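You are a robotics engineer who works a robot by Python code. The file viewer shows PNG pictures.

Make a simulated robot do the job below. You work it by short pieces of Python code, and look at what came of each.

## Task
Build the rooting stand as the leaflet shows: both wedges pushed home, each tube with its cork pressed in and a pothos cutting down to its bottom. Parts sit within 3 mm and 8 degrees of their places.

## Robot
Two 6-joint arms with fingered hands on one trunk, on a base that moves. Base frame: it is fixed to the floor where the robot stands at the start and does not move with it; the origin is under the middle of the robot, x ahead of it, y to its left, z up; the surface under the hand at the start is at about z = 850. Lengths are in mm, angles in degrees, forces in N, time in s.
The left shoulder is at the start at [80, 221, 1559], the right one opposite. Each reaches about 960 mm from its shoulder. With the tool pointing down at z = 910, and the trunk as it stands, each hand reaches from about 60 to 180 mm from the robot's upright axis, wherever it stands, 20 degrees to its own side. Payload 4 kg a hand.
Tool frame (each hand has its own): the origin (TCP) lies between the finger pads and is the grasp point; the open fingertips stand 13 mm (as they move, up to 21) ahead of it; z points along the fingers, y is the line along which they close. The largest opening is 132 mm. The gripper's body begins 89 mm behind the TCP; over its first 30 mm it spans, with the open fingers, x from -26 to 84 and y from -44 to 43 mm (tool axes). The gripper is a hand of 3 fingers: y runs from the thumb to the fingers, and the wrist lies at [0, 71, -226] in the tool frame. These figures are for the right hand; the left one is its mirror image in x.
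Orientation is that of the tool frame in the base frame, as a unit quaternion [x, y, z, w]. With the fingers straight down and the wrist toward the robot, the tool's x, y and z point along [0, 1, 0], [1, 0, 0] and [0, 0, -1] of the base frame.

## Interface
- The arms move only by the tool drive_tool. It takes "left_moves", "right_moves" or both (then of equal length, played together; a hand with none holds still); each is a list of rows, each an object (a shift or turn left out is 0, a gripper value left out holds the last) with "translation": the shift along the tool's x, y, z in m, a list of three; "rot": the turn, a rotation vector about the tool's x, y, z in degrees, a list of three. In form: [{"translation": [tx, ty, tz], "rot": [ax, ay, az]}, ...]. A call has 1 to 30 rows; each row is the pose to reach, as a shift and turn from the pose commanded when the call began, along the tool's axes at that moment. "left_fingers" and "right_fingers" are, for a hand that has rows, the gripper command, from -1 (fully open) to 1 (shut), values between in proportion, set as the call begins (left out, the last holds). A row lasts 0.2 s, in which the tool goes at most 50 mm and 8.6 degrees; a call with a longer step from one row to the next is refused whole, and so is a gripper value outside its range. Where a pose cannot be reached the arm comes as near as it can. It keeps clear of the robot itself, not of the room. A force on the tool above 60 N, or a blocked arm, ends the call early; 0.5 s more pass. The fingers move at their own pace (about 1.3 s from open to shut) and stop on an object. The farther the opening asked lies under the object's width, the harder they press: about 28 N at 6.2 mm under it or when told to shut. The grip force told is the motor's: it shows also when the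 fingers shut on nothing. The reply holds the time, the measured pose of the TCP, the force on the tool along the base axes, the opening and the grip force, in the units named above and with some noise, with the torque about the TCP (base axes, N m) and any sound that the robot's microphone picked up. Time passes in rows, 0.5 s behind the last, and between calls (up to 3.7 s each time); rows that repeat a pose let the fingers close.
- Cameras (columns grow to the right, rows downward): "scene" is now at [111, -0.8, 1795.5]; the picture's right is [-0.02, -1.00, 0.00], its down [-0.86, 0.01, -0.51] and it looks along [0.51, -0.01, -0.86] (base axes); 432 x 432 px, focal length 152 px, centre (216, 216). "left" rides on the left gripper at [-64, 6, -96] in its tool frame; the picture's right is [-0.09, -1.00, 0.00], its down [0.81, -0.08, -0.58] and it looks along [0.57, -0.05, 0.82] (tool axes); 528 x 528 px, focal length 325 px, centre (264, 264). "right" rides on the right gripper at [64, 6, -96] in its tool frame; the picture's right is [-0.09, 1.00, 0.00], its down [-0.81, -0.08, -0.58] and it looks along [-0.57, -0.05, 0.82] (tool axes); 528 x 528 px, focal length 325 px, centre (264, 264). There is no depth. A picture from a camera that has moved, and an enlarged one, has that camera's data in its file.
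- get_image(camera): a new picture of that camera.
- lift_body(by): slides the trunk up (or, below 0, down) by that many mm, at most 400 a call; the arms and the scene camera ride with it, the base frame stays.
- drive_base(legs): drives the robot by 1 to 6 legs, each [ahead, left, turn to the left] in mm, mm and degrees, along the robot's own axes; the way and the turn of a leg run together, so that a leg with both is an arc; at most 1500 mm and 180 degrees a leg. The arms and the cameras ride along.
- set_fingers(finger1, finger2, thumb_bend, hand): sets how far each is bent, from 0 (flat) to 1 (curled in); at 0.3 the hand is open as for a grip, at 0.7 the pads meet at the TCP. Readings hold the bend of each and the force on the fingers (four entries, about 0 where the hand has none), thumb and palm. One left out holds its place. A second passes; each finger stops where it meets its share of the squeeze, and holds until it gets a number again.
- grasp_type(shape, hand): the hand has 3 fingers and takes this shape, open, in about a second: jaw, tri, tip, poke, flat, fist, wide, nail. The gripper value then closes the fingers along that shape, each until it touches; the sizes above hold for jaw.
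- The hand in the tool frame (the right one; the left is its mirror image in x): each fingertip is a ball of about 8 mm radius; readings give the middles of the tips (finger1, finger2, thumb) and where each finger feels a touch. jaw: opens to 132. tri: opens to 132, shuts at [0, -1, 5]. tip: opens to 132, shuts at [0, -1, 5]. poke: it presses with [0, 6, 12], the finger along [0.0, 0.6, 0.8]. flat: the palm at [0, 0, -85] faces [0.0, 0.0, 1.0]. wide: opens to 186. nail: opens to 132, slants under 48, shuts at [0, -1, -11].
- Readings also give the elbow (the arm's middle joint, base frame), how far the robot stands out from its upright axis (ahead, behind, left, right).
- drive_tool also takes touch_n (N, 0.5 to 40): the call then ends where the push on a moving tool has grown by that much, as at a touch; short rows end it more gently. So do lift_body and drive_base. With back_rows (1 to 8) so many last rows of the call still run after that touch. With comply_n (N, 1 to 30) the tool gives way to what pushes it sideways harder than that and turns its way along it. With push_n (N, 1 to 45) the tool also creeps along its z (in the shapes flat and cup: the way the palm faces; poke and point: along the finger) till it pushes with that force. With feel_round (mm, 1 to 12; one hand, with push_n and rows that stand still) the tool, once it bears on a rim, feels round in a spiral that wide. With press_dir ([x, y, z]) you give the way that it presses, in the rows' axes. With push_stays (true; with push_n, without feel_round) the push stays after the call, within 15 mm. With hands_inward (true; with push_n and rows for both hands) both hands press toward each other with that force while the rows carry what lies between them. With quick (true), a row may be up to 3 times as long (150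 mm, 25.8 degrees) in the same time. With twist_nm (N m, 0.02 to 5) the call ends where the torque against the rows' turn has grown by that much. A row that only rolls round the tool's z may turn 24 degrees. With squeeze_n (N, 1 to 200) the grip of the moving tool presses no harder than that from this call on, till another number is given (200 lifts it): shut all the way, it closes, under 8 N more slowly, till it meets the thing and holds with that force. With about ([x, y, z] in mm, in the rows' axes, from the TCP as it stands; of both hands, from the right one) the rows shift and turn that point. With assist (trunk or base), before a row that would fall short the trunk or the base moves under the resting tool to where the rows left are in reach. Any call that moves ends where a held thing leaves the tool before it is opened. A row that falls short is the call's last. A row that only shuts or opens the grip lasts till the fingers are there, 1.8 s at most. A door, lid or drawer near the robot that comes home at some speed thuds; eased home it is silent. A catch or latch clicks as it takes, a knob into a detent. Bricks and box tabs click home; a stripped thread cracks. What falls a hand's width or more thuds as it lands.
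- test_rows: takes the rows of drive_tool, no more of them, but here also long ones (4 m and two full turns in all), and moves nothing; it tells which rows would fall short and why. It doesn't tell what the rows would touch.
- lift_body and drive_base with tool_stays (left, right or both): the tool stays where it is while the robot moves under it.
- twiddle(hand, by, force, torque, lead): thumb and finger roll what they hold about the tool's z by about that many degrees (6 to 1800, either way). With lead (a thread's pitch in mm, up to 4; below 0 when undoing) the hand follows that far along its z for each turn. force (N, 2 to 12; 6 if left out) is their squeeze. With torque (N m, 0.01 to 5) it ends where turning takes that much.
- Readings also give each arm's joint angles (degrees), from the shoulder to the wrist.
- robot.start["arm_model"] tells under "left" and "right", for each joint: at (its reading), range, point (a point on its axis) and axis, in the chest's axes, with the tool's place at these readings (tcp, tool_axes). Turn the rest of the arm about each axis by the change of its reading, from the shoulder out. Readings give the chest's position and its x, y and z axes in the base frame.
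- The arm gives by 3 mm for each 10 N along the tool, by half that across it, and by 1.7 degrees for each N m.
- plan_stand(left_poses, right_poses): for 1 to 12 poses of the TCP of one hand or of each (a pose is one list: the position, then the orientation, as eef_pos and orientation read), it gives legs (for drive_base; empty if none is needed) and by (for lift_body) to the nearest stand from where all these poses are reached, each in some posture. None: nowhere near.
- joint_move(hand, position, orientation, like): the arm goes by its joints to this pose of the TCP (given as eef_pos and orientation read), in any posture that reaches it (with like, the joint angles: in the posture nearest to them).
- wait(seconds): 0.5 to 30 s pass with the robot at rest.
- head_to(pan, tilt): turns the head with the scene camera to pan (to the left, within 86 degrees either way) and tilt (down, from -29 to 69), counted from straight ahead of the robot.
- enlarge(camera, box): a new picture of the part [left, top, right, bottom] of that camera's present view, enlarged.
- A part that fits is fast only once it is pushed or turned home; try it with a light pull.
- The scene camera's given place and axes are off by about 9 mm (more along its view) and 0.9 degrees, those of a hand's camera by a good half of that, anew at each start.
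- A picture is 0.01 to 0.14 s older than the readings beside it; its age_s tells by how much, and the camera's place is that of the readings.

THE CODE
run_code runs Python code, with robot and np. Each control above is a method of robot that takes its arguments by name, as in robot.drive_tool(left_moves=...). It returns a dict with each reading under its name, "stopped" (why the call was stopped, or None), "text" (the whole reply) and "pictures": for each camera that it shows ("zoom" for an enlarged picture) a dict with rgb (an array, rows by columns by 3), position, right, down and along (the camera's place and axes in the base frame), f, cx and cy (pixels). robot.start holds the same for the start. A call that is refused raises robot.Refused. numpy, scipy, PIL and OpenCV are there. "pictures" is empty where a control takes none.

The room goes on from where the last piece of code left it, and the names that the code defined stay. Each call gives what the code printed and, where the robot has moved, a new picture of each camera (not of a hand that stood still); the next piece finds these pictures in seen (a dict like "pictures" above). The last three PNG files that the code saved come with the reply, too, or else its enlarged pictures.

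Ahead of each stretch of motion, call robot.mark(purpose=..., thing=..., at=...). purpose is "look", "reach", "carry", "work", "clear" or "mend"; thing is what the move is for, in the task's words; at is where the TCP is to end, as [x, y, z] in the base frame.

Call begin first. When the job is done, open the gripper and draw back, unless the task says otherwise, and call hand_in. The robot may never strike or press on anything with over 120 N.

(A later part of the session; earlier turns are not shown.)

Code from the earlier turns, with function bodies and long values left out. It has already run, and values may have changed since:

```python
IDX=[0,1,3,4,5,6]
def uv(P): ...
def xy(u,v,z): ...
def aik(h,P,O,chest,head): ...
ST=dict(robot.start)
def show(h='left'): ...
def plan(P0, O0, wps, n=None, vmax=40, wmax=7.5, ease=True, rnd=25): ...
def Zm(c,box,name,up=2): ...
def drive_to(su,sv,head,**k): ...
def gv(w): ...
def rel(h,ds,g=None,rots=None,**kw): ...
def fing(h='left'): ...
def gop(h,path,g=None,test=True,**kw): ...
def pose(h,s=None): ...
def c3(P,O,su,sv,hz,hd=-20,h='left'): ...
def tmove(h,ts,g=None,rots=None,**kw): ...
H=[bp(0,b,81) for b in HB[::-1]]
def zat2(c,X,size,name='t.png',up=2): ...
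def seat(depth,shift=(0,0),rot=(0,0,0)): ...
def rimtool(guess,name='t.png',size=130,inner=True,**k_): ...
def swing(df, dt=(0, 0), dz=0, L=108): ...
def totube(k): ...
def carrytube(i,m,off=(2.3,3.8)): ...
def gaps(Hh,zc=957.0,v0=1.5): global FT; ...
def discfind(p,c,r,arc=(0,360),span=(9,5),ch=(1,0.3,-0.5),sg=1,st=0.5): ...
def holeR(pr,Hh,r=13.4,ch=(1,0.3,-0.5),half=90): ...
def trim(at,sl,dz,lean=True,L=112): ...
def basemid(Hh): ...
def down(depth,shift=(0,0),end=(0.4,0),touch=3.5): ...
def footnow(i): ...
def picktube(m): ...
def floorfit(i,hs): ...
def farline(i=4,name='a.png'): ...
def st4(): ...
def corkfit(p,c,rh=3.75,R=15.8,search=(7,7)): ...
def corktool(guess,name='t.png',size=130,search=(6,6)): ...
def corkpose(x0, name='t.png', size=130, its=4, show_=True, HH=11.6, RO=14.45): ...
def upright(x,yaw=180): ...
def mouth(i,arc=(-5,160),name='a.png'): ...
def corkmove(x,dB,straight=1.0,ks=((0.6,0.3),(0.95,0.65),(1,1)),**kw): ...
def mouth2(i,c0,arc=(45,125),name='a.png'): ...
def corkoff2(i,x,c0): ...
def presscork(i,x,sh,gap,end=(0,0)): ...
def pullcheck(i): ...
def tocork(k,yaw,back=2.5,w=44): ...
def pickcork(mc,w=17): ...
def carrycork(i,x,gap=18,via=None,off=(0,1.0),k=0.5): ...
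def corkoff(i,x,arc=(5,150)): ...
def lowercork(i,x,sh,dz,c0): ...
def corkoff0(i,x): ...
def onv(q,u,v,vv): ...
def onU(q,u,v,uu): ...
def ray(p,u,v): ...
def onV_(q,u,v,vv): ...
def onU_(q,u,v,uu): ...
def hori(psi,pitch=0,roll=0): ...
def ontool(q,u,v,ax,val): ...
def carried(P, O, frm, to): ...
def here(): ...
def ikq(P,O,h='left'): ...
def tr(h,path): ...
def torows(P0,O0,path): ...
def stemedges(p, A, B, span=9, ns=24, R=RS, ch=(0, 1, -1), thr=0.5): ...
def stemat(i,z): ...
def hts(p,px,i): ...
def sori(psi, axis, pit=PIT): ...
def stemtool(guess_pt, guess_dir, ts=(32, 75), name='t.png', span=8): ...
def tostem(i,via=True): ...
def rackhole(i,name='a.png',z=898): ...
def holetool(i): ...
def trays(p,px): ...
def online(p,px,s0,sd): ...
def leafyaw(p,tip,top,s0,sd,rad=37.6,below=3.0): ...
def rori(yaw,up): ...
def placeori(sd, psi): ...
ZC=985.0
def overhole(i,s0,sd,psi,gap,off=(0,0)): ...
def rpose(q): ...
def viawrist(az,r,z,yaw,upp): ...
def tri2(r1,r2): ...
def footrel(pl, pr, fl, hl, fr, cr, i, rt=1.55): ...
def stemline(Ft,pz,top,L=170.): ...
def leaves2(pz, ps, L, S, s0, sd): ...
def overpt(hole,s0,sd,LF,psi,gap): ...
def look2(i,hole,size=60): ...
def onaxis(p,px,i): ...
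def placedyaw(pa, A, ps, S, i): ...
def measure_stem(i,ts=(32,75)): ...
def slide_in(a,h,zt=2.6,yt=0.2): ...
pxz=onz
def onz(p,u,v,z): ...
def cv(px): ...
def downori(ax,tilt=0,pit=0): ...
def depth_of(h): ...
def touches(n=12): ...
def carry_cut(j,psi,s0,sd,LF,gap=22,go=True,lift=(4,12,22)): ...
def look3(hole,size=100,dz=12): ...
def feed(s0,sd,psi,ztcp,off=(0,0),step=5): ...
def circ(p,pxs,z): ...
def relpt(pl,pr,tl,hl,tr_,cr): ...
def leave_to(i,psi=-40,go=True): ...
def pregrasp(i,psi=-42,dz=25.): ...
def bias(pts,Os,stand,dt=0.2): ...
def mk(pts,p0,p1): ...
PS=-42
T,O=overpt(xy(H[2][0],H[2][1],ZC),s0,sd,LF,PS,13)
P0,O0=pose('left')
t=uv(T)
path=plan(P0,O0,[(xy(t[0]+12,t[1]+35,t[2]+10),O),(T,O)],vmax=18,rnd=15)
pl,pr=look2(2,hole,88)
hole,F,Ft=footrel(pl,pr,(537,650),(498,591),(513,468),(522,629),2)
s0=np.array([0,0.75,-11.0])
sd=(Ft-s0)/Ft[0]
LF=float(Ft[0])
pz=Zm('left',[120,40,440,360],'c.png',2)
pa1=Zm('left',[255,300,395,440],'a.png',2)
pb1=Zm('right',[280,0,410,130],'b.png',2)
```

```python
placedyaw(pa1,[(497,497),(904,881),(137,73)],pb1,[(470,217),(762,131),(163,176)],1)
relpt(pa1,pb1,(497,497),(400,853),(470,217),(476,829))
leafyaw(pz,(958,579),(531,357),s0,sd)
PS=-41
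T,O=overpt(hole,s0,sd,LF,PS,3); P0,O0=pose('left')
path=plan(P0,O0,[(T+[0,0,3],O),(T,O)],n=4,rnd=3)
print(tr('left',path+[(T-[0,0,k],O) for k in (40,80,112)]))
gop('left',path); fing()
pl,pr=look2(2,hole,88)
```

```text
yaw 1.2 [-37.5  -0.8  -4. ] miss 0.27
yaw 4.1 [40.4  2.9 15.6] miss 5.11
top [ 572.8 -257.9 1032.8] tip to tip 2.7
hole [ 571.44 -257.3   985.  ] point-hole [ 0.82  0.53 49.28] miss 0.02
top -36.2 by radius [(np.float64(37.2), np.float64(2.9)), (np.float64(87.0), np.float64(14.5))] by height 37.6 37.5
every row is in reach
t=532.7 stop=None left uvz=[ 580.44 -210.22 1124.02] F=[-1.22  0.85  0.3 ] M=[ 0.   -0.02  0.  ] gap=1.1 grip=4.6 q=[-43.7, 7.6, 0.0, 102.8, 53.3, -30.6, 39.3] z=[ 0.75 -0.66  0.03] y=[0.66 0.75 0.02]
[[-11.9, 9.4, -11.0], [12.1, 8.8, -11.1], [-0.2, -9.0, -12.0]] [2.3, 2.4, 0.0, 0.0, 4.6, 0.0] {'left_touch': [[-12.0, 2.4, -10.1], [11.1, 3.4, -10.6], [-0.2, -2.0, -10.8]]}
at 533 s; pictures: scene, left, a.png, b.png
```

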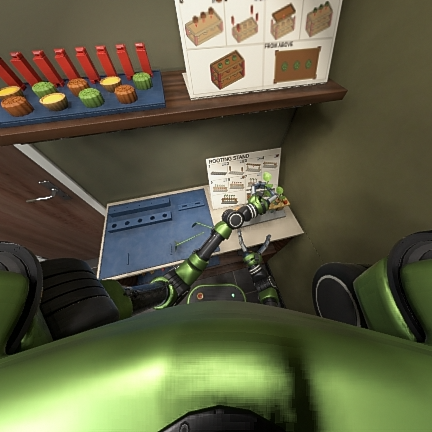

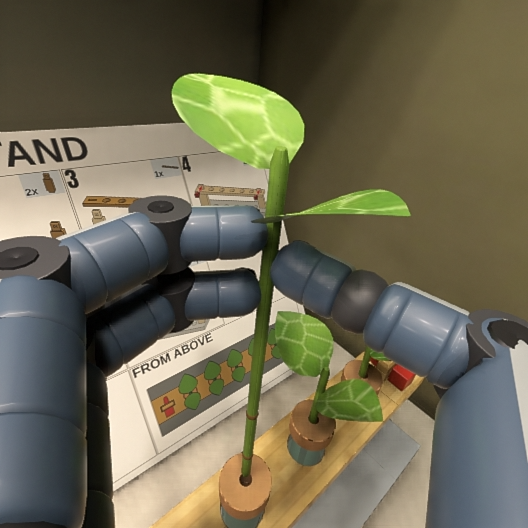

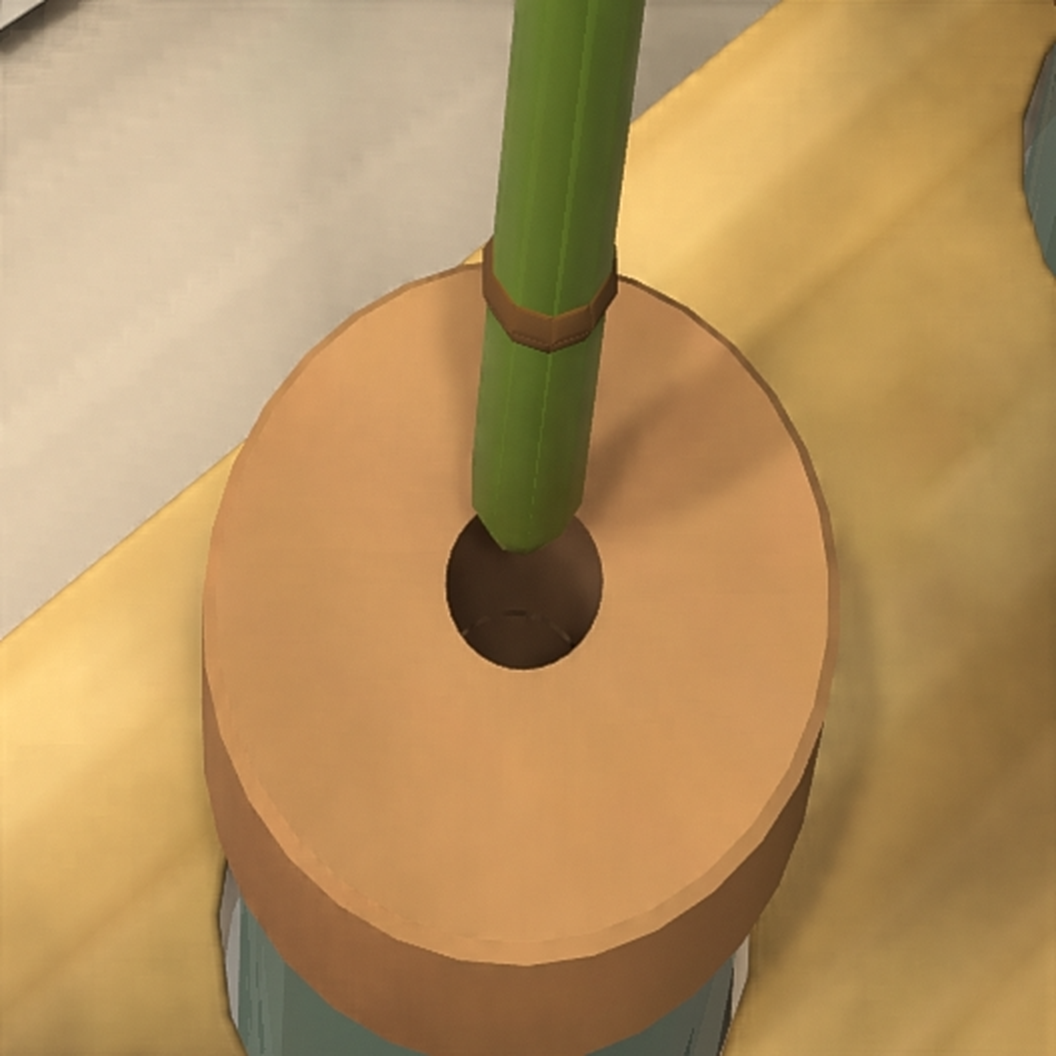

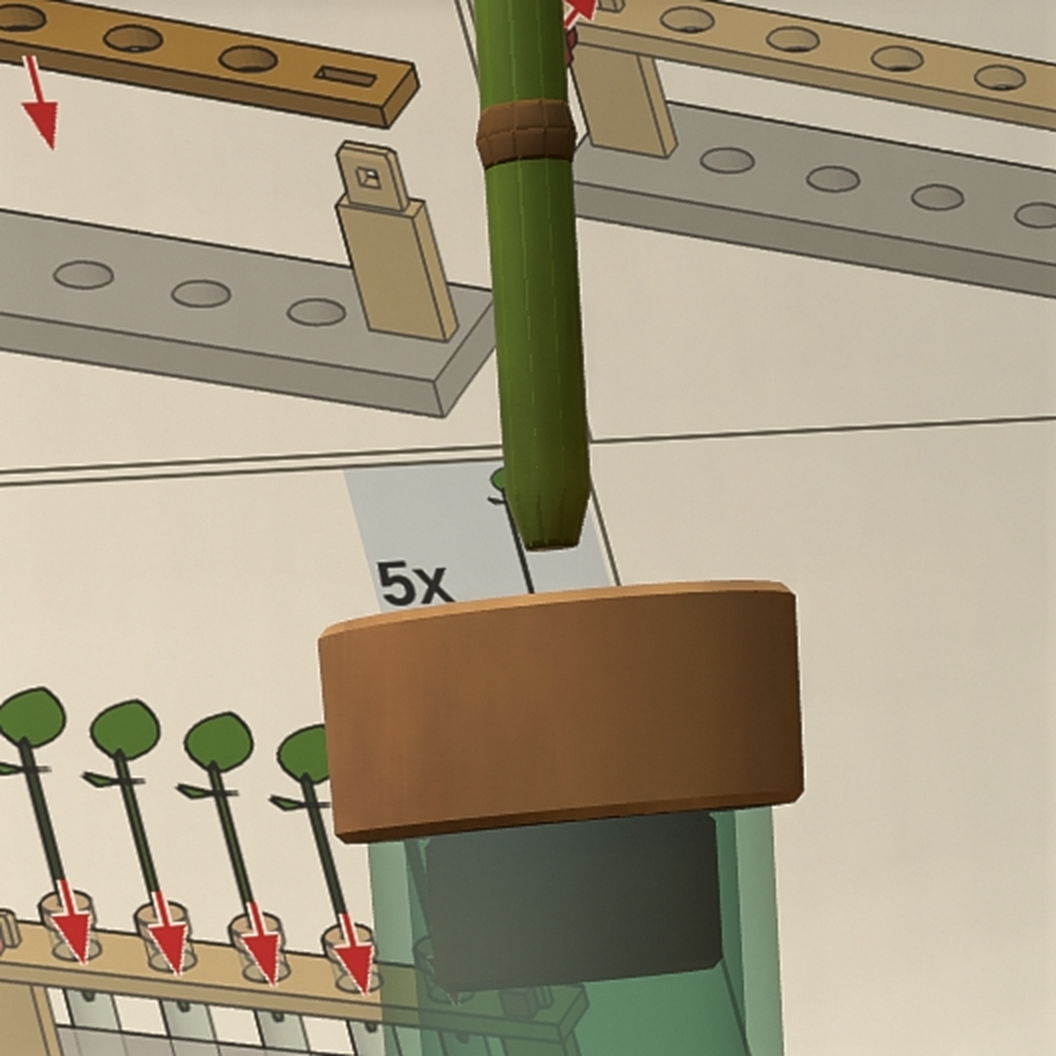

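```python
hole,F,Ft=footrel(pl,pr,(520,551),(524,582),(552,547),(556.5,616),2)
sd=(Ft-s0)/Ft[0]; LF=float(Ft[0]); d=uv(hole-F)[:2]*0.85; P0,O0=pose('left'); print(uv(O0@sd).round(3))
rel('left',[(d[0]*0.7,d[1]*0.7,-1)]+[(d[0],d[1],-z) for z in (3,6,10,15,20,25,30,35,40,45,50,55,60,65,70,75,80,85,90,95,99)],touch_n=2.5); fing()
pl=zat2('left',hole+[0,0,5],170,'a.png',2); pr=Zm('right',[150,0,410,260],'b.png',2)
```

```text
hole [ 571.46 -201.23  985.  ] foot [ 572.57 -201.73  988.84] miss 0.01 right cam off 0.18
hole-foot [-1.11  0.49 -3.84] foot in tool [134.74  -1.33 -15.86]
[-0.    0.01 -1.  ]
t=537.6 stop=None left uvz=[ 578.43 -207.9  1025.91] F=[ 0.83 -0.19  0.4 ] M=[ 0.01 -0.03 -0.01] gap=1.1 grip=4.8 q=[-43.8, 5.7, 0.0, 88.6, 82.6, -24.1, 6.5] z=[ 0.75 -0.66  0.03] y=[0.66 0.75 0.02]
[[-11.9, 9.4, -11.0], [12.1, 8.8, -11.1], [-0.2, -9.0, -12.0]] [2.2, 2.4, 0.0, 0.1, 4.6, 0.1] {'left_touch': [[-11.9, 2.9, -9.5], [10.8, 2.6, -11.2], [0.1, -2.1, -11.0]]}
at 538 s; pictures: scene, left, a.png, b.png
```

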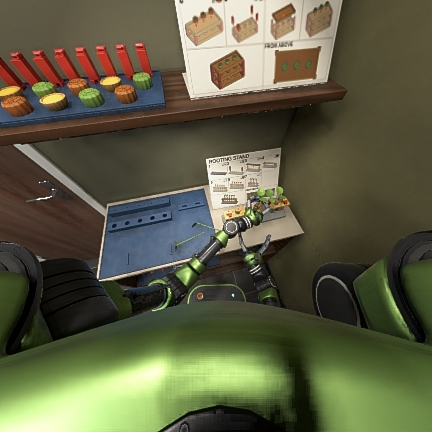

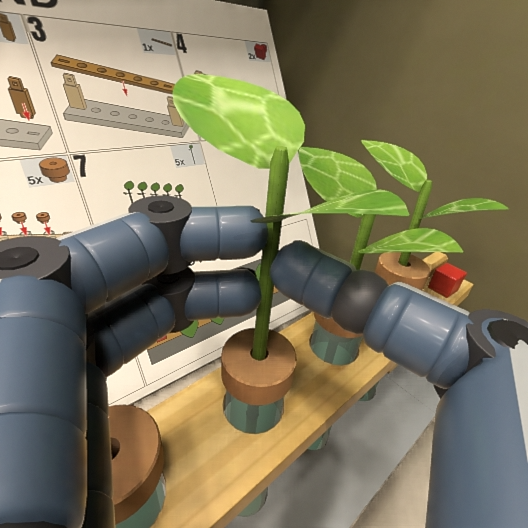

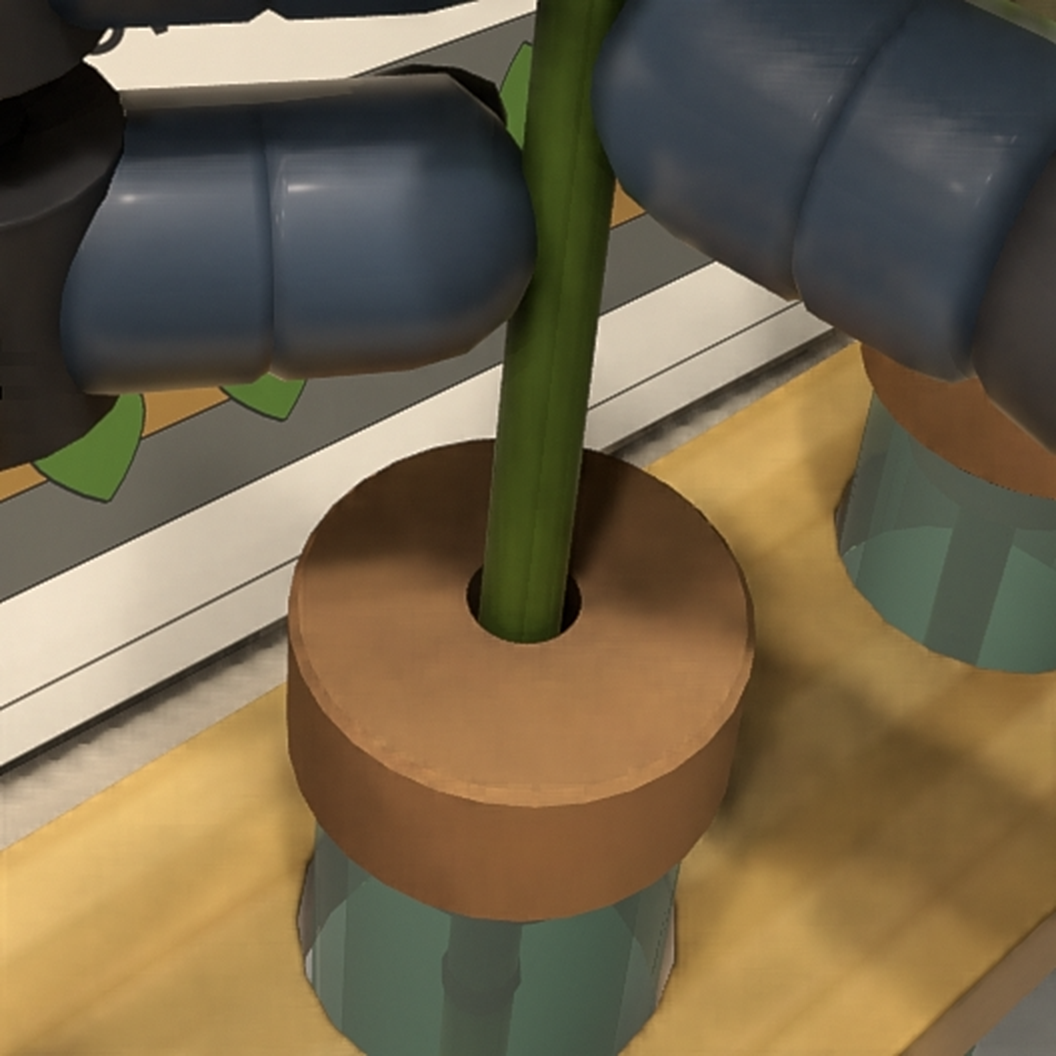

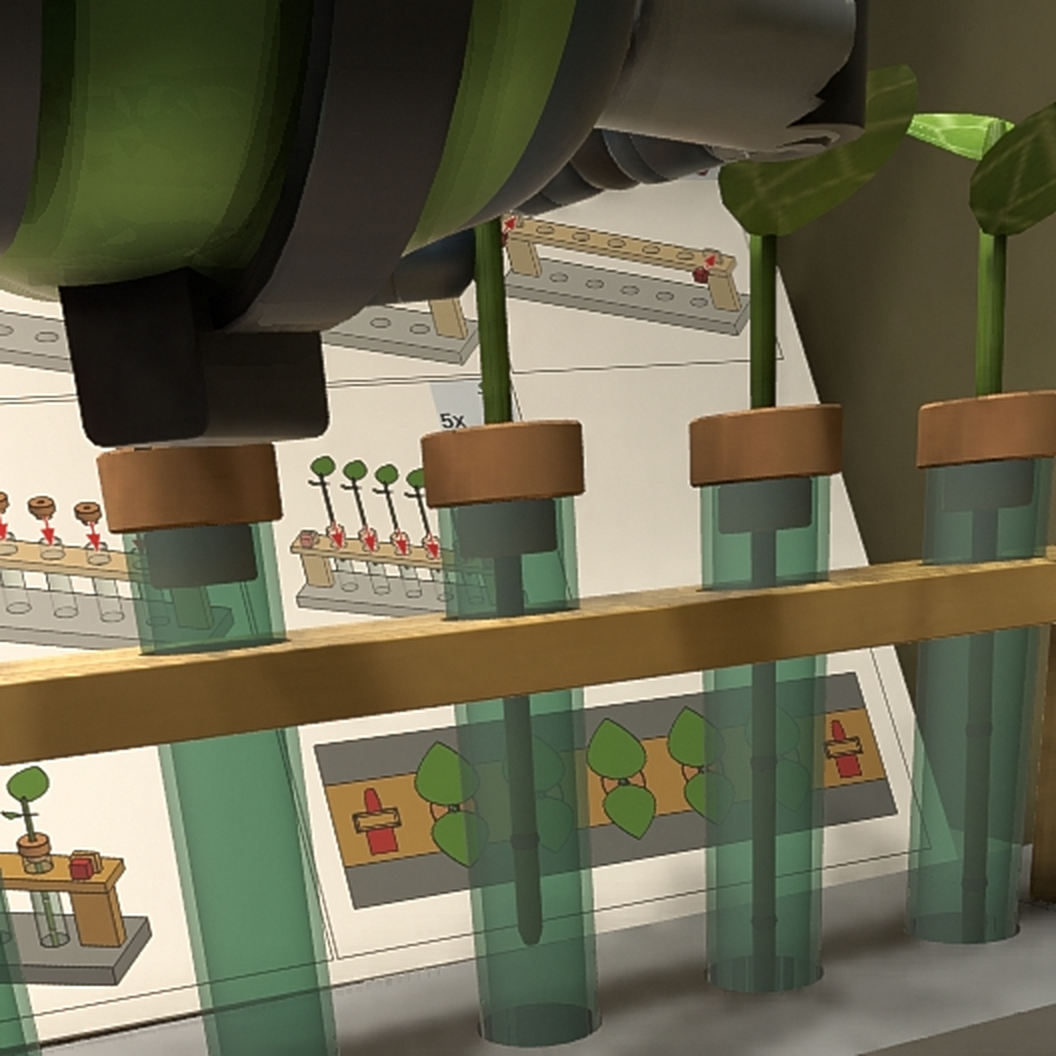

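```python
rel('left',[(0,0,-z) for z in (5,9.5,13,15.5,17,18.3)],touch_n=2)
robot.mark(purpose='clear',thing='pothos cutting',at=pose('left')[0].tolist())
tmove('left',[(0,0,0)],g=gv(27))
pl=Zm('left',[120,40,460,380],'a.png',2); pr=Zm('right',[150,0,410,260],'b.png',2)
```

```text
t=539.2 stop=None left uvz=[ 580.31 -207.75 1006.97] F=[ 0.31 -0.06  0.3 ] M=[0.03 0.02 0.01] gap=0.9 grip=5.1 q=[-43.7, 5.9, 0.0, 85.2, 89.7, -24.0, -1.2] z=[ 0.75 -0.66  0.03] y=[0.66 0.75 0.02]
t=540.8 stop=None left uvz=[ 580.34 -207.82 1006.74] F=[0.07 0.21 0.5 ] M=[0.05 0.01 0.  ] gap=28.3 grip=0.0 q=[-43.7, 5.9, 0.0, 85.2, 89.7, -24.0, -1.2] z=[ 0.75 -0.66  0.03] y=[0.66 0.76 0.02]
at 541 s; pictures: scene, left, a.png, b.png
```

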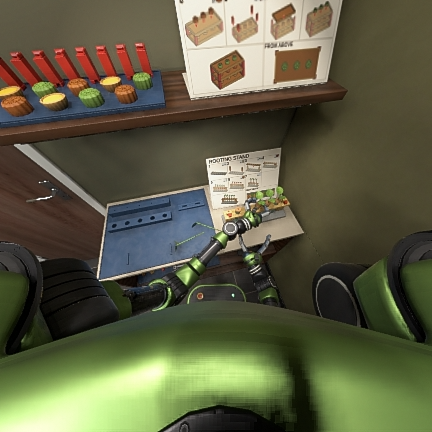

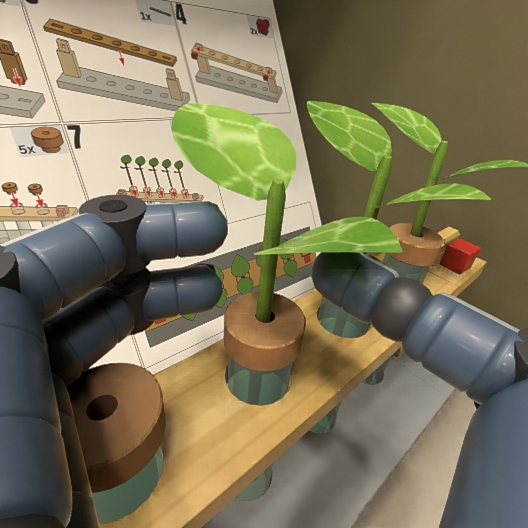

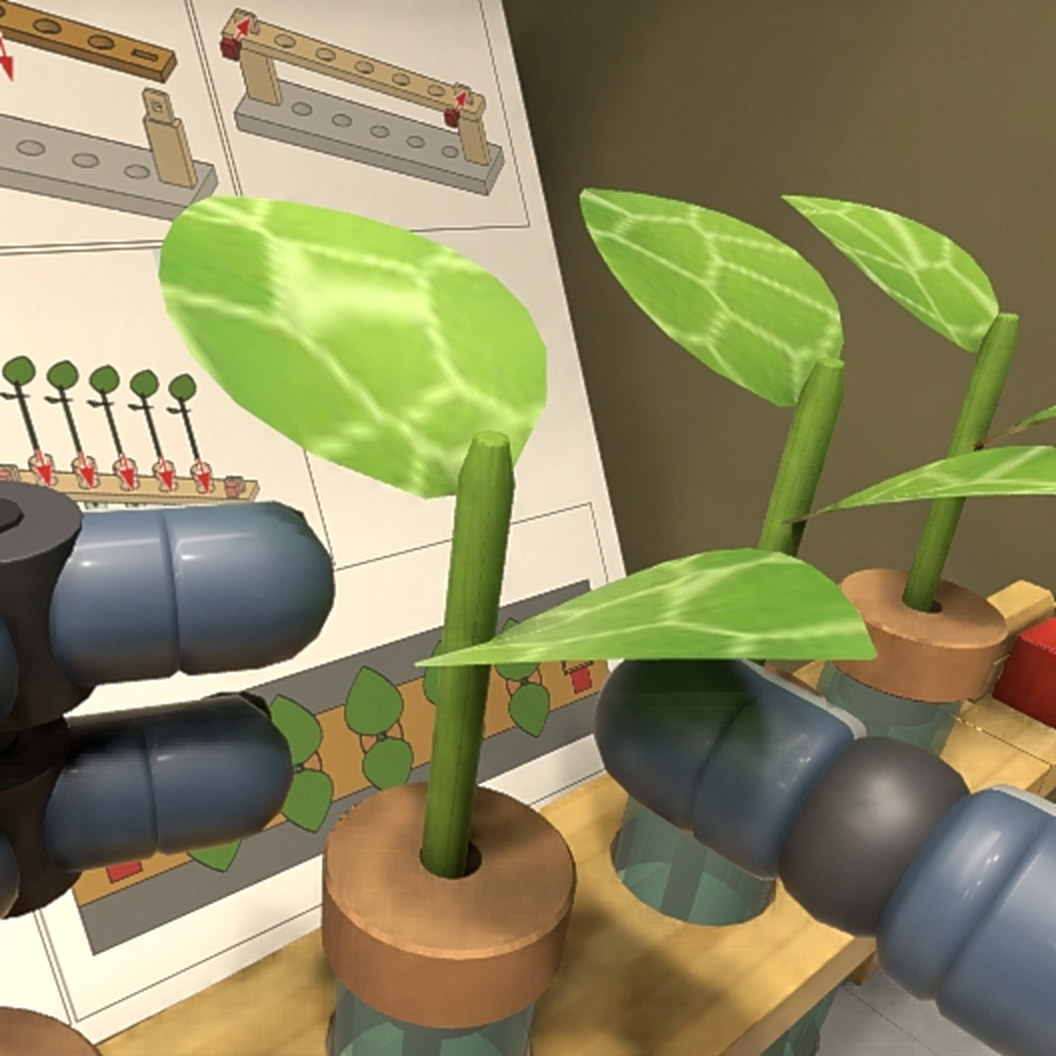

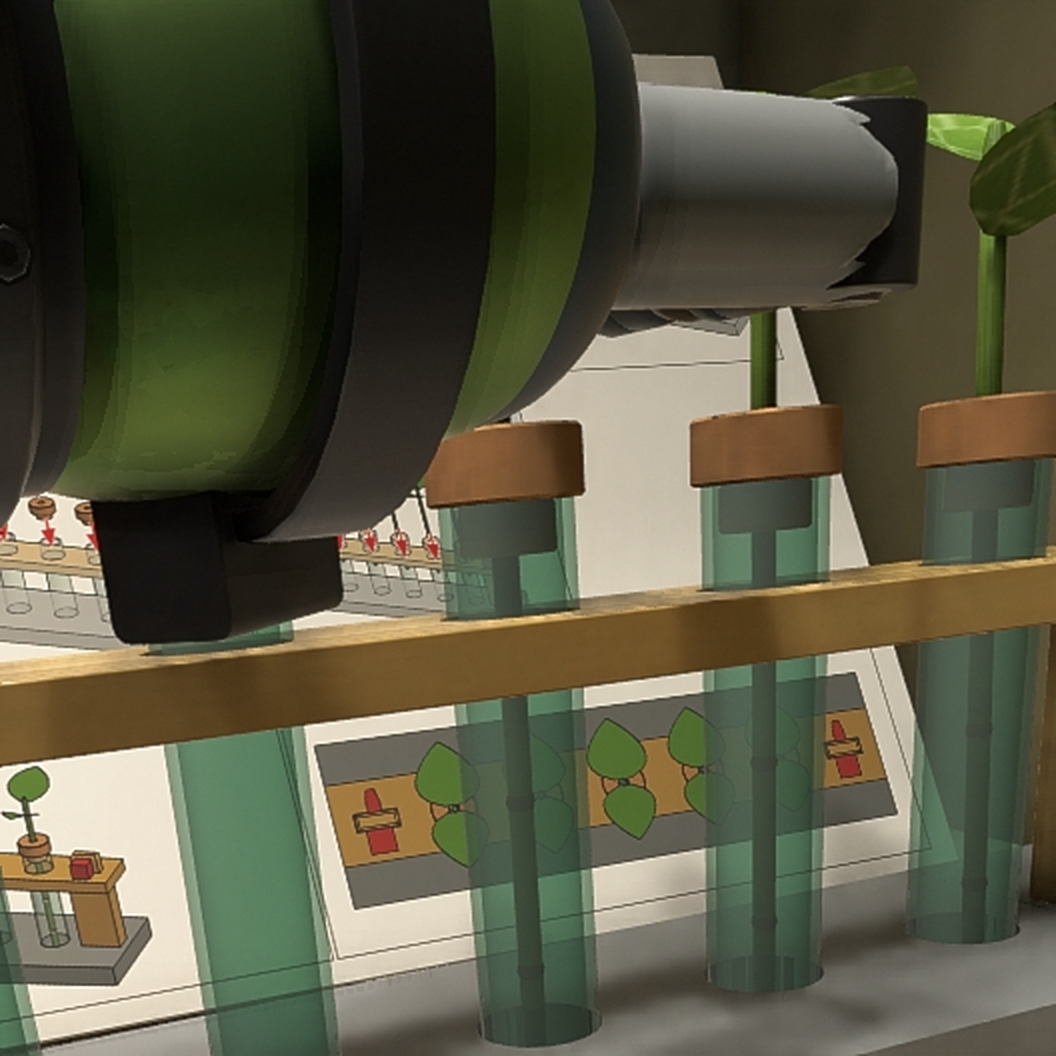

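```python
print('nodes',onaxis(pr,(530,972),2),onaxis(pr,(519,803),2))
psD=Zm('scene',[168,205,238,275],'s.png',2)
psE=Zm('scene',[186,214,226,254],'s2.png',2)
```

```text
nodes [ 571.5 -201.1  884. ] [ 571.5 -201.   919.1]
at 541 s; pictures: s.png, s2.png
```

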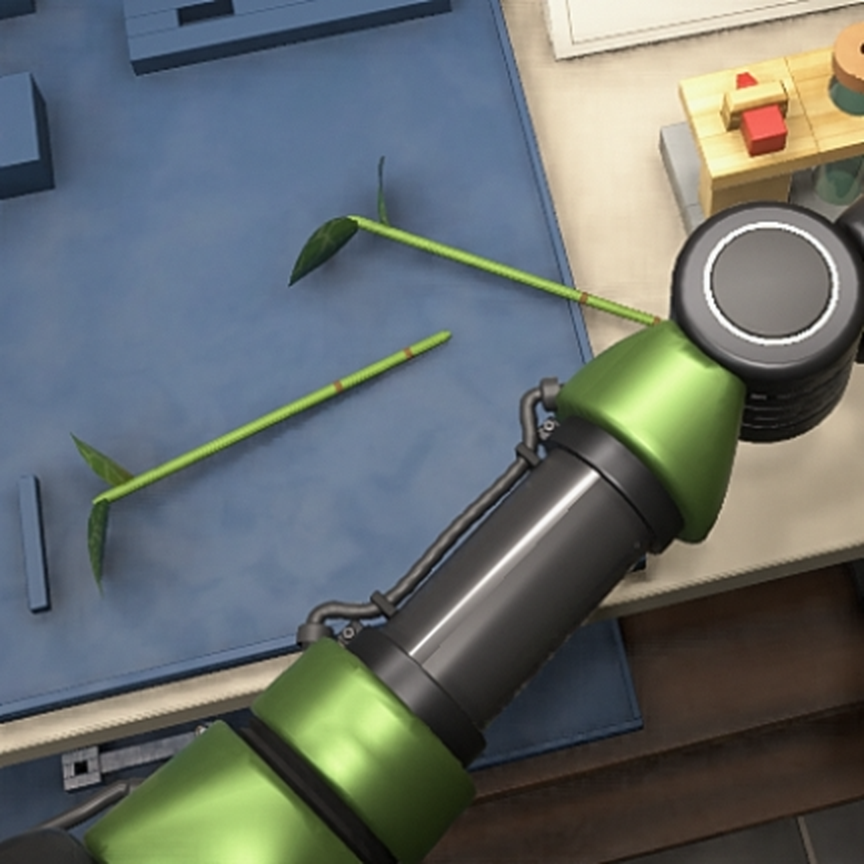

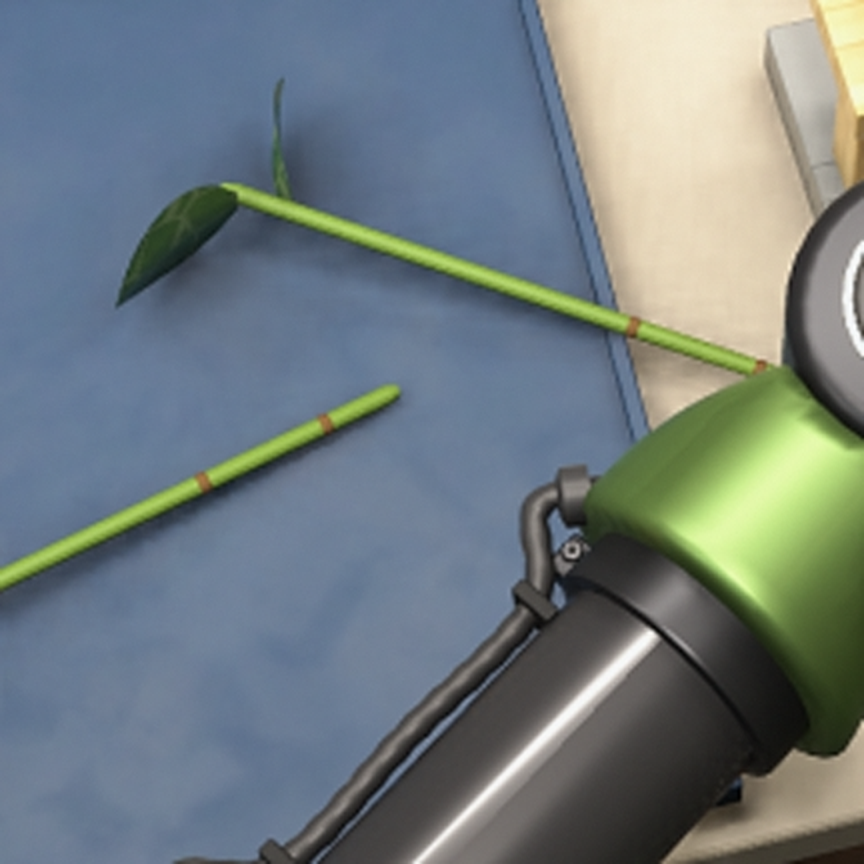

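```python
tB=pxz(psE,(221,186),877); n1=pxz(psE,(633,326),868.5); n2=pxz(psE,(759,368),866); print(tB.round(1),n1.round(1),n2.round(1),np.linalg.norm(n1-tB).round(1),np.linalg.norm(n2-tB).round(1))
aB=(n2-tB)/np.linalg.norm(n2-tB); GB=tB+aB*37; print('B',GB.round(1),aB.round(3),'foot',(tB+171*aB).round(1))
tA=pxz(psD,(94,502),877); fA=pxz(psD,(451,334),862.3); aA=(fA-tA)/np.linalg.norm(fA-tA); GA=tA+aA*37; print('A',GA.round(1),aA.round(3),np.linalg.norm(fA-tA).round(1))
ch=np.array(ST['chest position']); hd=ST['robot x, y, heading'][2]
for nm,G_,a_ in (('A',GA,aA),('B',GB,aB)):
    for tilt in (0,-20,-33):
        O=downori(a_,tilt)
        for back in (0,70):
            o,D=aik('left',xy(*G_)-O[:,2]*(4+back),O,ch,hd); print(nm,tilt,back,uv(O[:,2]).round(2),round(D),[q[IDX].round().astype(int).tolist() for q in o])
for j,psi in ((3,-58),(4,-65),(4,-80)):
    print(j,psi,[c3((571,H[j][1],z),hori(psi,0),*here()[:2],1402,here()[2]) for z in (1135,1007)])
print(ST['left_joint angles'])
```

```text
[607.6 137.6 877. ] [544.1  40.8 868.5] [525.2  11.7 866. ] 116.1 150.9
B [587.4 106.8 874.3] [-0.55 -0.83 -0.07] foot [514.3  -5.1 864.5]
A [509.2 233.3 873.8] [ 0.26 -0.96 -0.09] 171.9
A 0 0 [-0.02  0.08 -1.  ] 404 [[-20, -16, 124, -32, -83, -136], [-20, -16, 124, 148, 83, 44]]
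A 0 70 [-0.02  0.08 -1.  ] 359 [[-21, -12, 133, -32, -94, -143], [-21, -12, 133, 148, 94, 37]]
A -20 0 [-0.35 -0.01 -0.94] 440 [[-9, -6, 117, -16, -97, -147], [-9, -6, 117, 164, 97, 33]]
A -20 70 [-0.35 -0.01 -0.94] 419 [[-8, 1, 121, -16, -107, -152], [-8, 1, 121, 164, 107, 28]]
A -33 0 [-0.54 -0.07 -0.84] 479 [[-4, 0, 109, -8, -105, -150], [-4, 0, 109, 172, 105, 30]]
A -33 70 [-0.54 -0.07 -0.84] 475 [[-2, 8, 110, -9, -114, -154], [-2, 8, 110, 171, 114, 26]]
B 0 0 [ 0.04  0.06 -1.  ] 473 [[-22, -1, 110, -5, -69, -179], [-22, -1, 110, 175, 69, 1]]
B 0 70 [ 0.04  0.06 -1.  ] 433 [[-23, 2, 118, -5, -81, -179], [-23, 2, 118, 175, 81, 1]]
B -20 0 [-0.25  0.24 -0.94] 534 [[-22, 11, 97, -5, -88, -179], [-22, 11, 97, 175, 88, 1]]
B -20 70 [-0.25  0.24 -0.94] 524 [[-22, 18, 99, -5, -97, -180], [-22, 18, 99, 175, 97, 0]]
B -33 0 [-0.42  0.35 -0.84] 585 [[-21, 19, 84, -4, -96, -179], [-21, 19, 84, 176, 96, 1]]
B -33 70 [-0.42  0.35 -0.84] 592 [[-22, 27, 82, -5, -102, -179], [-22, 27, 82, 175, 102, 1]]
3 -58 ['D472 [-29, 3, 111, 75, -59, 28] ok', 'D554 [-29, 1, 92, 88, -56, 3] ok']
4 -65 ['D460 [-19, 1, 113, 83, -74, 25] ok', 'D544 [-19, -1, 94, 89, -73, 3] ok']
4 -80 ['D504 [-14, 9, 104, 91, -92, 22] ok', 'D582 [-14, 7, 85, 90, -92, 1] ok']
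[-43.7, 5.9, 0.0, 85.2, 89.7, -24.0, -1.2]
at 541 s; pictures: none, as the robot has not moved
```

```python
Pr,Or=pose('right'); frm=here()
for S in [(100,40,-13),(100,20,-13),(80,40,-8),(90,20,-8),(70,30,-5),(80,10,-5),(100,0,-10)]:
    S=S+(1402,); out=[]
    for G_,a_,tilt in ((GB,aB,-33),(GA,aA,-15)):
        O=downori(a_,tilt); out.append([c3(G_-uv(O[:,2])*(4+b),O,S[0],S[1],S[3],S[2]) for b in (0,60)])
    Pt,Ot=carried(uv(Pr),Or,frm,S); cam=uv(xy(*Pt)+Ot@np.array([64,6,-96.])); th=uv(xy(*Pt)+Ot@np.array([0,-84,13.])); yw=np.degrees(np.arctan2(uv(Ot[:,2])[1],uv(Ot[:,2])[0]))
    print(S,'thumb',th.round(),'view',[round(np.degrees(np.arctan2(H[j][1]-cam[1],H[j][0]-cam[0]))-yw) for j in (0,3,4)]); print('  B',out[0]); print('  A',out[1])
    print('  H3',[c3((571,H[3][1],z),hori(-58,0),S[0],S[1],1402,S[2]) for z in (1135,1007)],'H4',[c3((571,H[4][1],z),hori(-75,0),S[0],S[1],1402,S[2]) for z in (1135,1007)])
```

```text
(100, 40, -13, 1402) thumb [ 482. -168.  925.] view [-2, 37, 49]
  B ['D539 [-11, 11, 95, -3, -99, 170] ok', 'D541 [-12, 18, 95, -3, -105, 170] NO']
  A ['D407 [8, -13, 124, -13, -88, -163] ok', 'D381 [8, -8, 129, -13, -98, -165] ok']
  H3 ['D424 [-15, -6, 120, 81, -72, 26] ok', 'D514 [-15, -8, 101, 89, -70, 3] ok'] H4 ['D457 [-1, 1, 114, 94, -100, 25] ok', 'D542 [-1, -2, 95, 91, -101, 3] ok']
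(100, 20, -13, 1402) thumb [ 482. -188.  925.] view [2, 41, 53]
  B ['D533 [-8, 10, 97, -3, -99, 167] ok', 'D534 [-10, 17, 97, -3, -105, 168] ok']
  A ['D406 [12, -14, 124, -11, -87, -166] ok', 'D380 [12, -8, 129, -11, -98, -168] ok']
  H3 ['D417 [-12, -7, 122, 83, -75, 26] ok', 'D509 [-12, -10, 102, 89, -73, 3] ok'] H4 ['D454 [2, 0, 114, 96, -103, 25] ok', 'D539 [2, -3, 95, 91, -104, 3] ok']
(80, 40, -8, 1402) thumb [ 478. -134.  925.] view [-11, 27, 40]
  B ['D572 [-15, 17, 87, -3, -96, 169] ok', 'D576 [-16, 23, 86, -3, -102, 170] ok']
  A ['D435 [1, -7, 118, -13, -89, -162] ok', 'D412 [2, -2, 123, -13, -98, -164] ok']
  H3 ['D454 [-19, 0, 114, 82, -73, 25] ok', 'D540 [-19, -2, 95, 89, -71, 3] ok'] H4 ['D489 [-6, 6, 107, 94, -100, 23] ok', 'D570 [-6, 4, 88, 90, -101, 2] ok']
(90, 20, -8, 1402) thumb [ 488. -154.  925.] view [-8, 32, 45]
  B ['D558 [-13, 14, 91, -3, -97, 167] ok', 'D560 [-15, 21, 90, -3, -103, 168] ok']
  A ['D426 [5, -9, 120, -12, -88, -165] ok', 'D402 [5, -3, 124, -12, -98, -167] ok']
  H3 ['D440 [-17, -3, 117, 83, -75, 25] ok', 'D528 [-17, -5, 98, 89, -74, 3] ok'] H4 ['D478 [-4, 4, 109, 95, -102, 24] ok', 'D559 [-4, 2, 90, 91, -103, 2] ok']
(70, 30, -5, 1402) thumb [ 477. -123.  925.] view [-15, 23, 36]
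  B ['D587 [-17, 20, 83, -3, -95, 168] ok', 'D591 [-18, 26, 82, -3, -100, 169] ok']
  A ['D450 [0, -4, 115, -13, -88, -163] ok', 'D429 [0, 1, 119, -13, -98, -165] ok']
  H3 ['D468 [-20, 3, 111, 83, -75, 25] ok', 'D551 [-20, 0, 93, 89, -73, 3] ok'] H4 ['D506 [-8, 9, 103, 95, -101, 23] ok', 'D584 [-8, 7, 84, 90, -102, 1] ok']
(80, 10, -5, 1402) thumb [ 487. -143.  925.] view [-12, 28, 41]
  B ['D573 [-15, 17, 87, -2, -96, 166] ok', 'D576 [-16, 24, 86, -3, -102, 167] ok']
  A ['D441 [3, -6, 117, -12, -88, -166] ok', 'D419 [3, 0, 121, -12, -98, -168] ok']
  H3 ['D454 [-18, 0, 114, 84, -77, 25] ok', 'D539 [-18, -2, 95, 89, -76, 3] ok'] H4 ['D494 [-6, 7, 106, 96, -103, 24] ok', 'D573 [-6, 5, 87, 90, -104, 2] ok']
(100, 0, -10, 1402) thumb [ 492. -188.  925.] view [0, 41, 53]
  B ['D537 [-9, 11, 96, -2, -99, 165] ok', 'D538 [-11, 17, 96, -3, -105, 166] ok']
  A ['D413 [11, -12, 122, -10, -87, -169] ok', 'D388 [11, -6, 127, -10, -97, -171] NO']
  H3 ['D420 [-12, -6, 121, 84, -77, 25] ok', 'D511 [-12, -9, 102, 89, -76, 3] ok'] H4 ['D460 [1, 1, 113, 97, -105, 25] ok', 'D545 [1, -1, 94, 91, -106, 3] ok']
at 541 s; pictures: none, as the robot has not moved
```

```python
S2=(65,22,-2,1402)
for G_,a_,tilt in ((GB,aB,-33),(GA,aA,-15)):
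    O=downori(a_,tilt); print([c3(G_-uv(O[:,2])*(4+b),O,S2[0],S2[1],S2[3],S2[2]) for b in (0,60)])
P0,O0=pose('left'); hz=O0[:,2]*[1,1,0]; hz/=np.linalg.norm(hz)
first=[(P0-hz*s+[0,0,dz],O0) for s,dz in ((3,1.5),(14,3.5),(33,6),(56,11),(72,24))]; q=uv(first[-1][0])
Pm,Om=carried((600,60,1075),hori(-48,20),S2,here()); print(Pm.round())
rest=plan(first[-1][0],O0,[(xy(q[0]+2,q[1]+45,1058),hori(-43,3)),(xy(*Pm),Om)],ease=False,vmax=40,rnd=20); last=rest[-1]; prev=rest[-2]
path=first+rest[:-1]+[(prev[0]*0.3+last[0]*0.7,last[1]),last]
print(len(path),tr('left',path)); print([uv(q).round().astype(int).tolist() for q,o in path])
robot.mark(purpose='clear',thing='pothos cutting',at=path[-1][0].tolist())
gop('left',path)
pr2=Zm('right',[200,0,460,260],'b.png',2)
robot.mark(purpose='mend',thing='fallen pothos cutting',at=xy(*GB).tolist())
drive_to(*S2[:3]); show('left'); show('right')
```

```text
['D599 [-19, 22, 80, -2, -94, 167] ok', 'D604 [-20, 28, 78, -3, -99, 168] ok']
['D462 [-3, -2, 112, -13, -88, -163] ok', 'D442 [-2, 4, 117, -13, -97, -166] ok']
[ 632.   77. 1076.]
13 every row is in reach
[[578, -206, 1008], [570, -199, 1010], [555, -186, 1013], [538, -171, 1018], [526, -161, 1031], [528, -127, 1051], [540, -93, 1060], [559, -59, 1063], [577, -25, 1066], [595, 9, 1069], [614, 43, 1072], [627, 67, 1075], [632, 77, 1076]]
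t=545.1 stop=None left uvz=[ 633.38   76.4  1075.89] F=[-0.77 -0.3   0.4 ] M=[-0.02 -0.    0.07] gap=26.2 grip=0.0 q=[5.3, 0.8, 0.0, 117.1, 77.8, -99.8, 39.6] z=[ 0.48 -0.81 -0.34] y=[ 0.86  0.51 -0.  ]
base [61.8  26.29  0.  ] -1.9000000000000004 None
t=546.9 stop=None left uvz=[ 600.04   60.38 1076.01] F=[0.48 0.97 0.  ] M=[0.01 0.   0.  ] gap=26.2 grip=0.0 q=[5.2, 0.7, 0.0, 117.1, 77.8, -99.8, 39.7] z=[ 0.63 -0.7  -0.35] y=[ 0.74  0.67 -0.  ]
t=546.9 stop=None right uvz=[ 449.69 -187.67  921.92] F=[-0.3  -0.04  0.1 ] M=[ 0.02 -0.02  0.02] gap=131.7 grip=0.1 q=[4.8, -37.0, 0.0, 97.2, 133.7, -51.4, -58.5] z=[ 0.96 -0.21  0.21] y=[-0.21 -0.98 -0.  ]
at 547 s; pictures: scene, right, left, b.png
```

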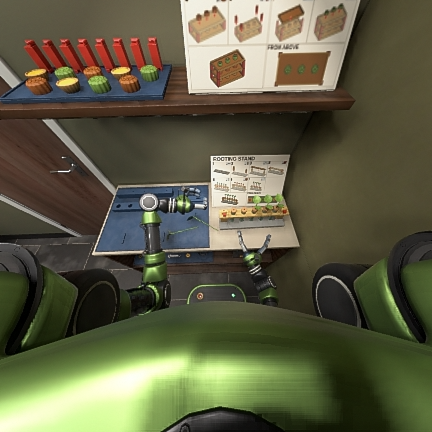

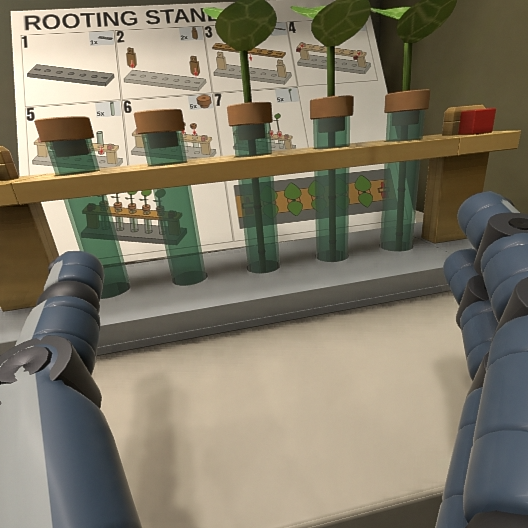

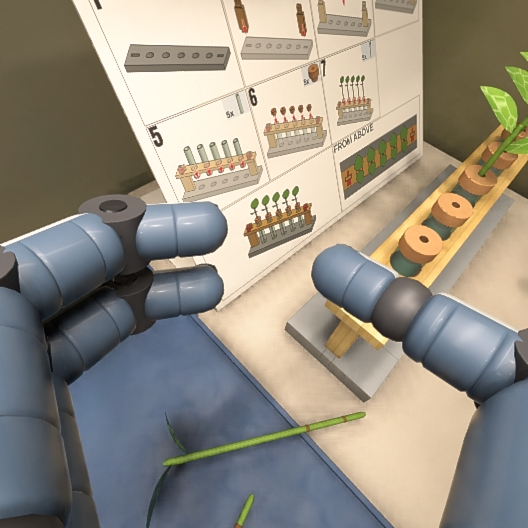

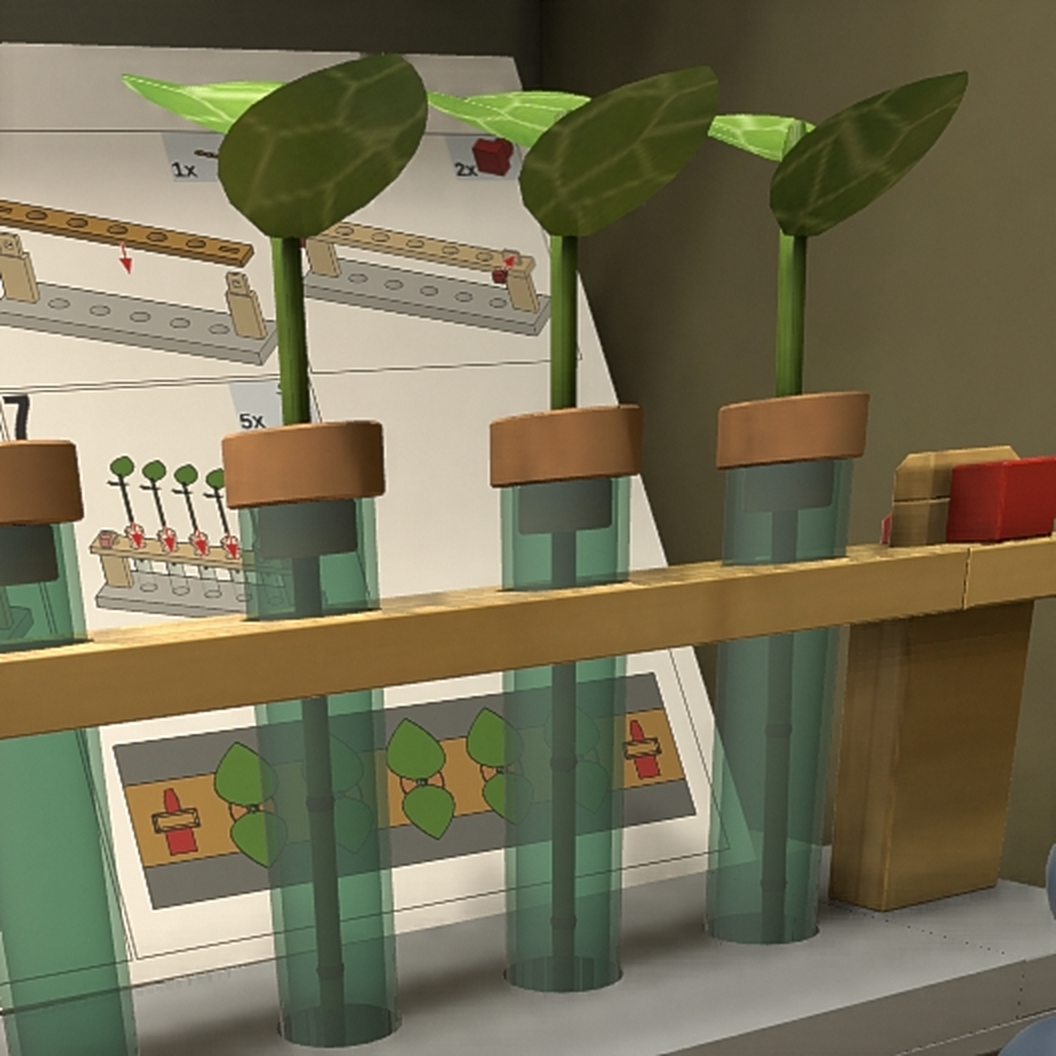

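```python
pB0=Zm('left',[140,290,378,528],'a.png',2)
pg2=Zm('right',[235,100,425,290],'b.png',2)
psF=zat2('scene',xy(545,130,870),64,'s.png',2)
```

```text
at 547 s; pictures: a.png, b.png, s.png
```

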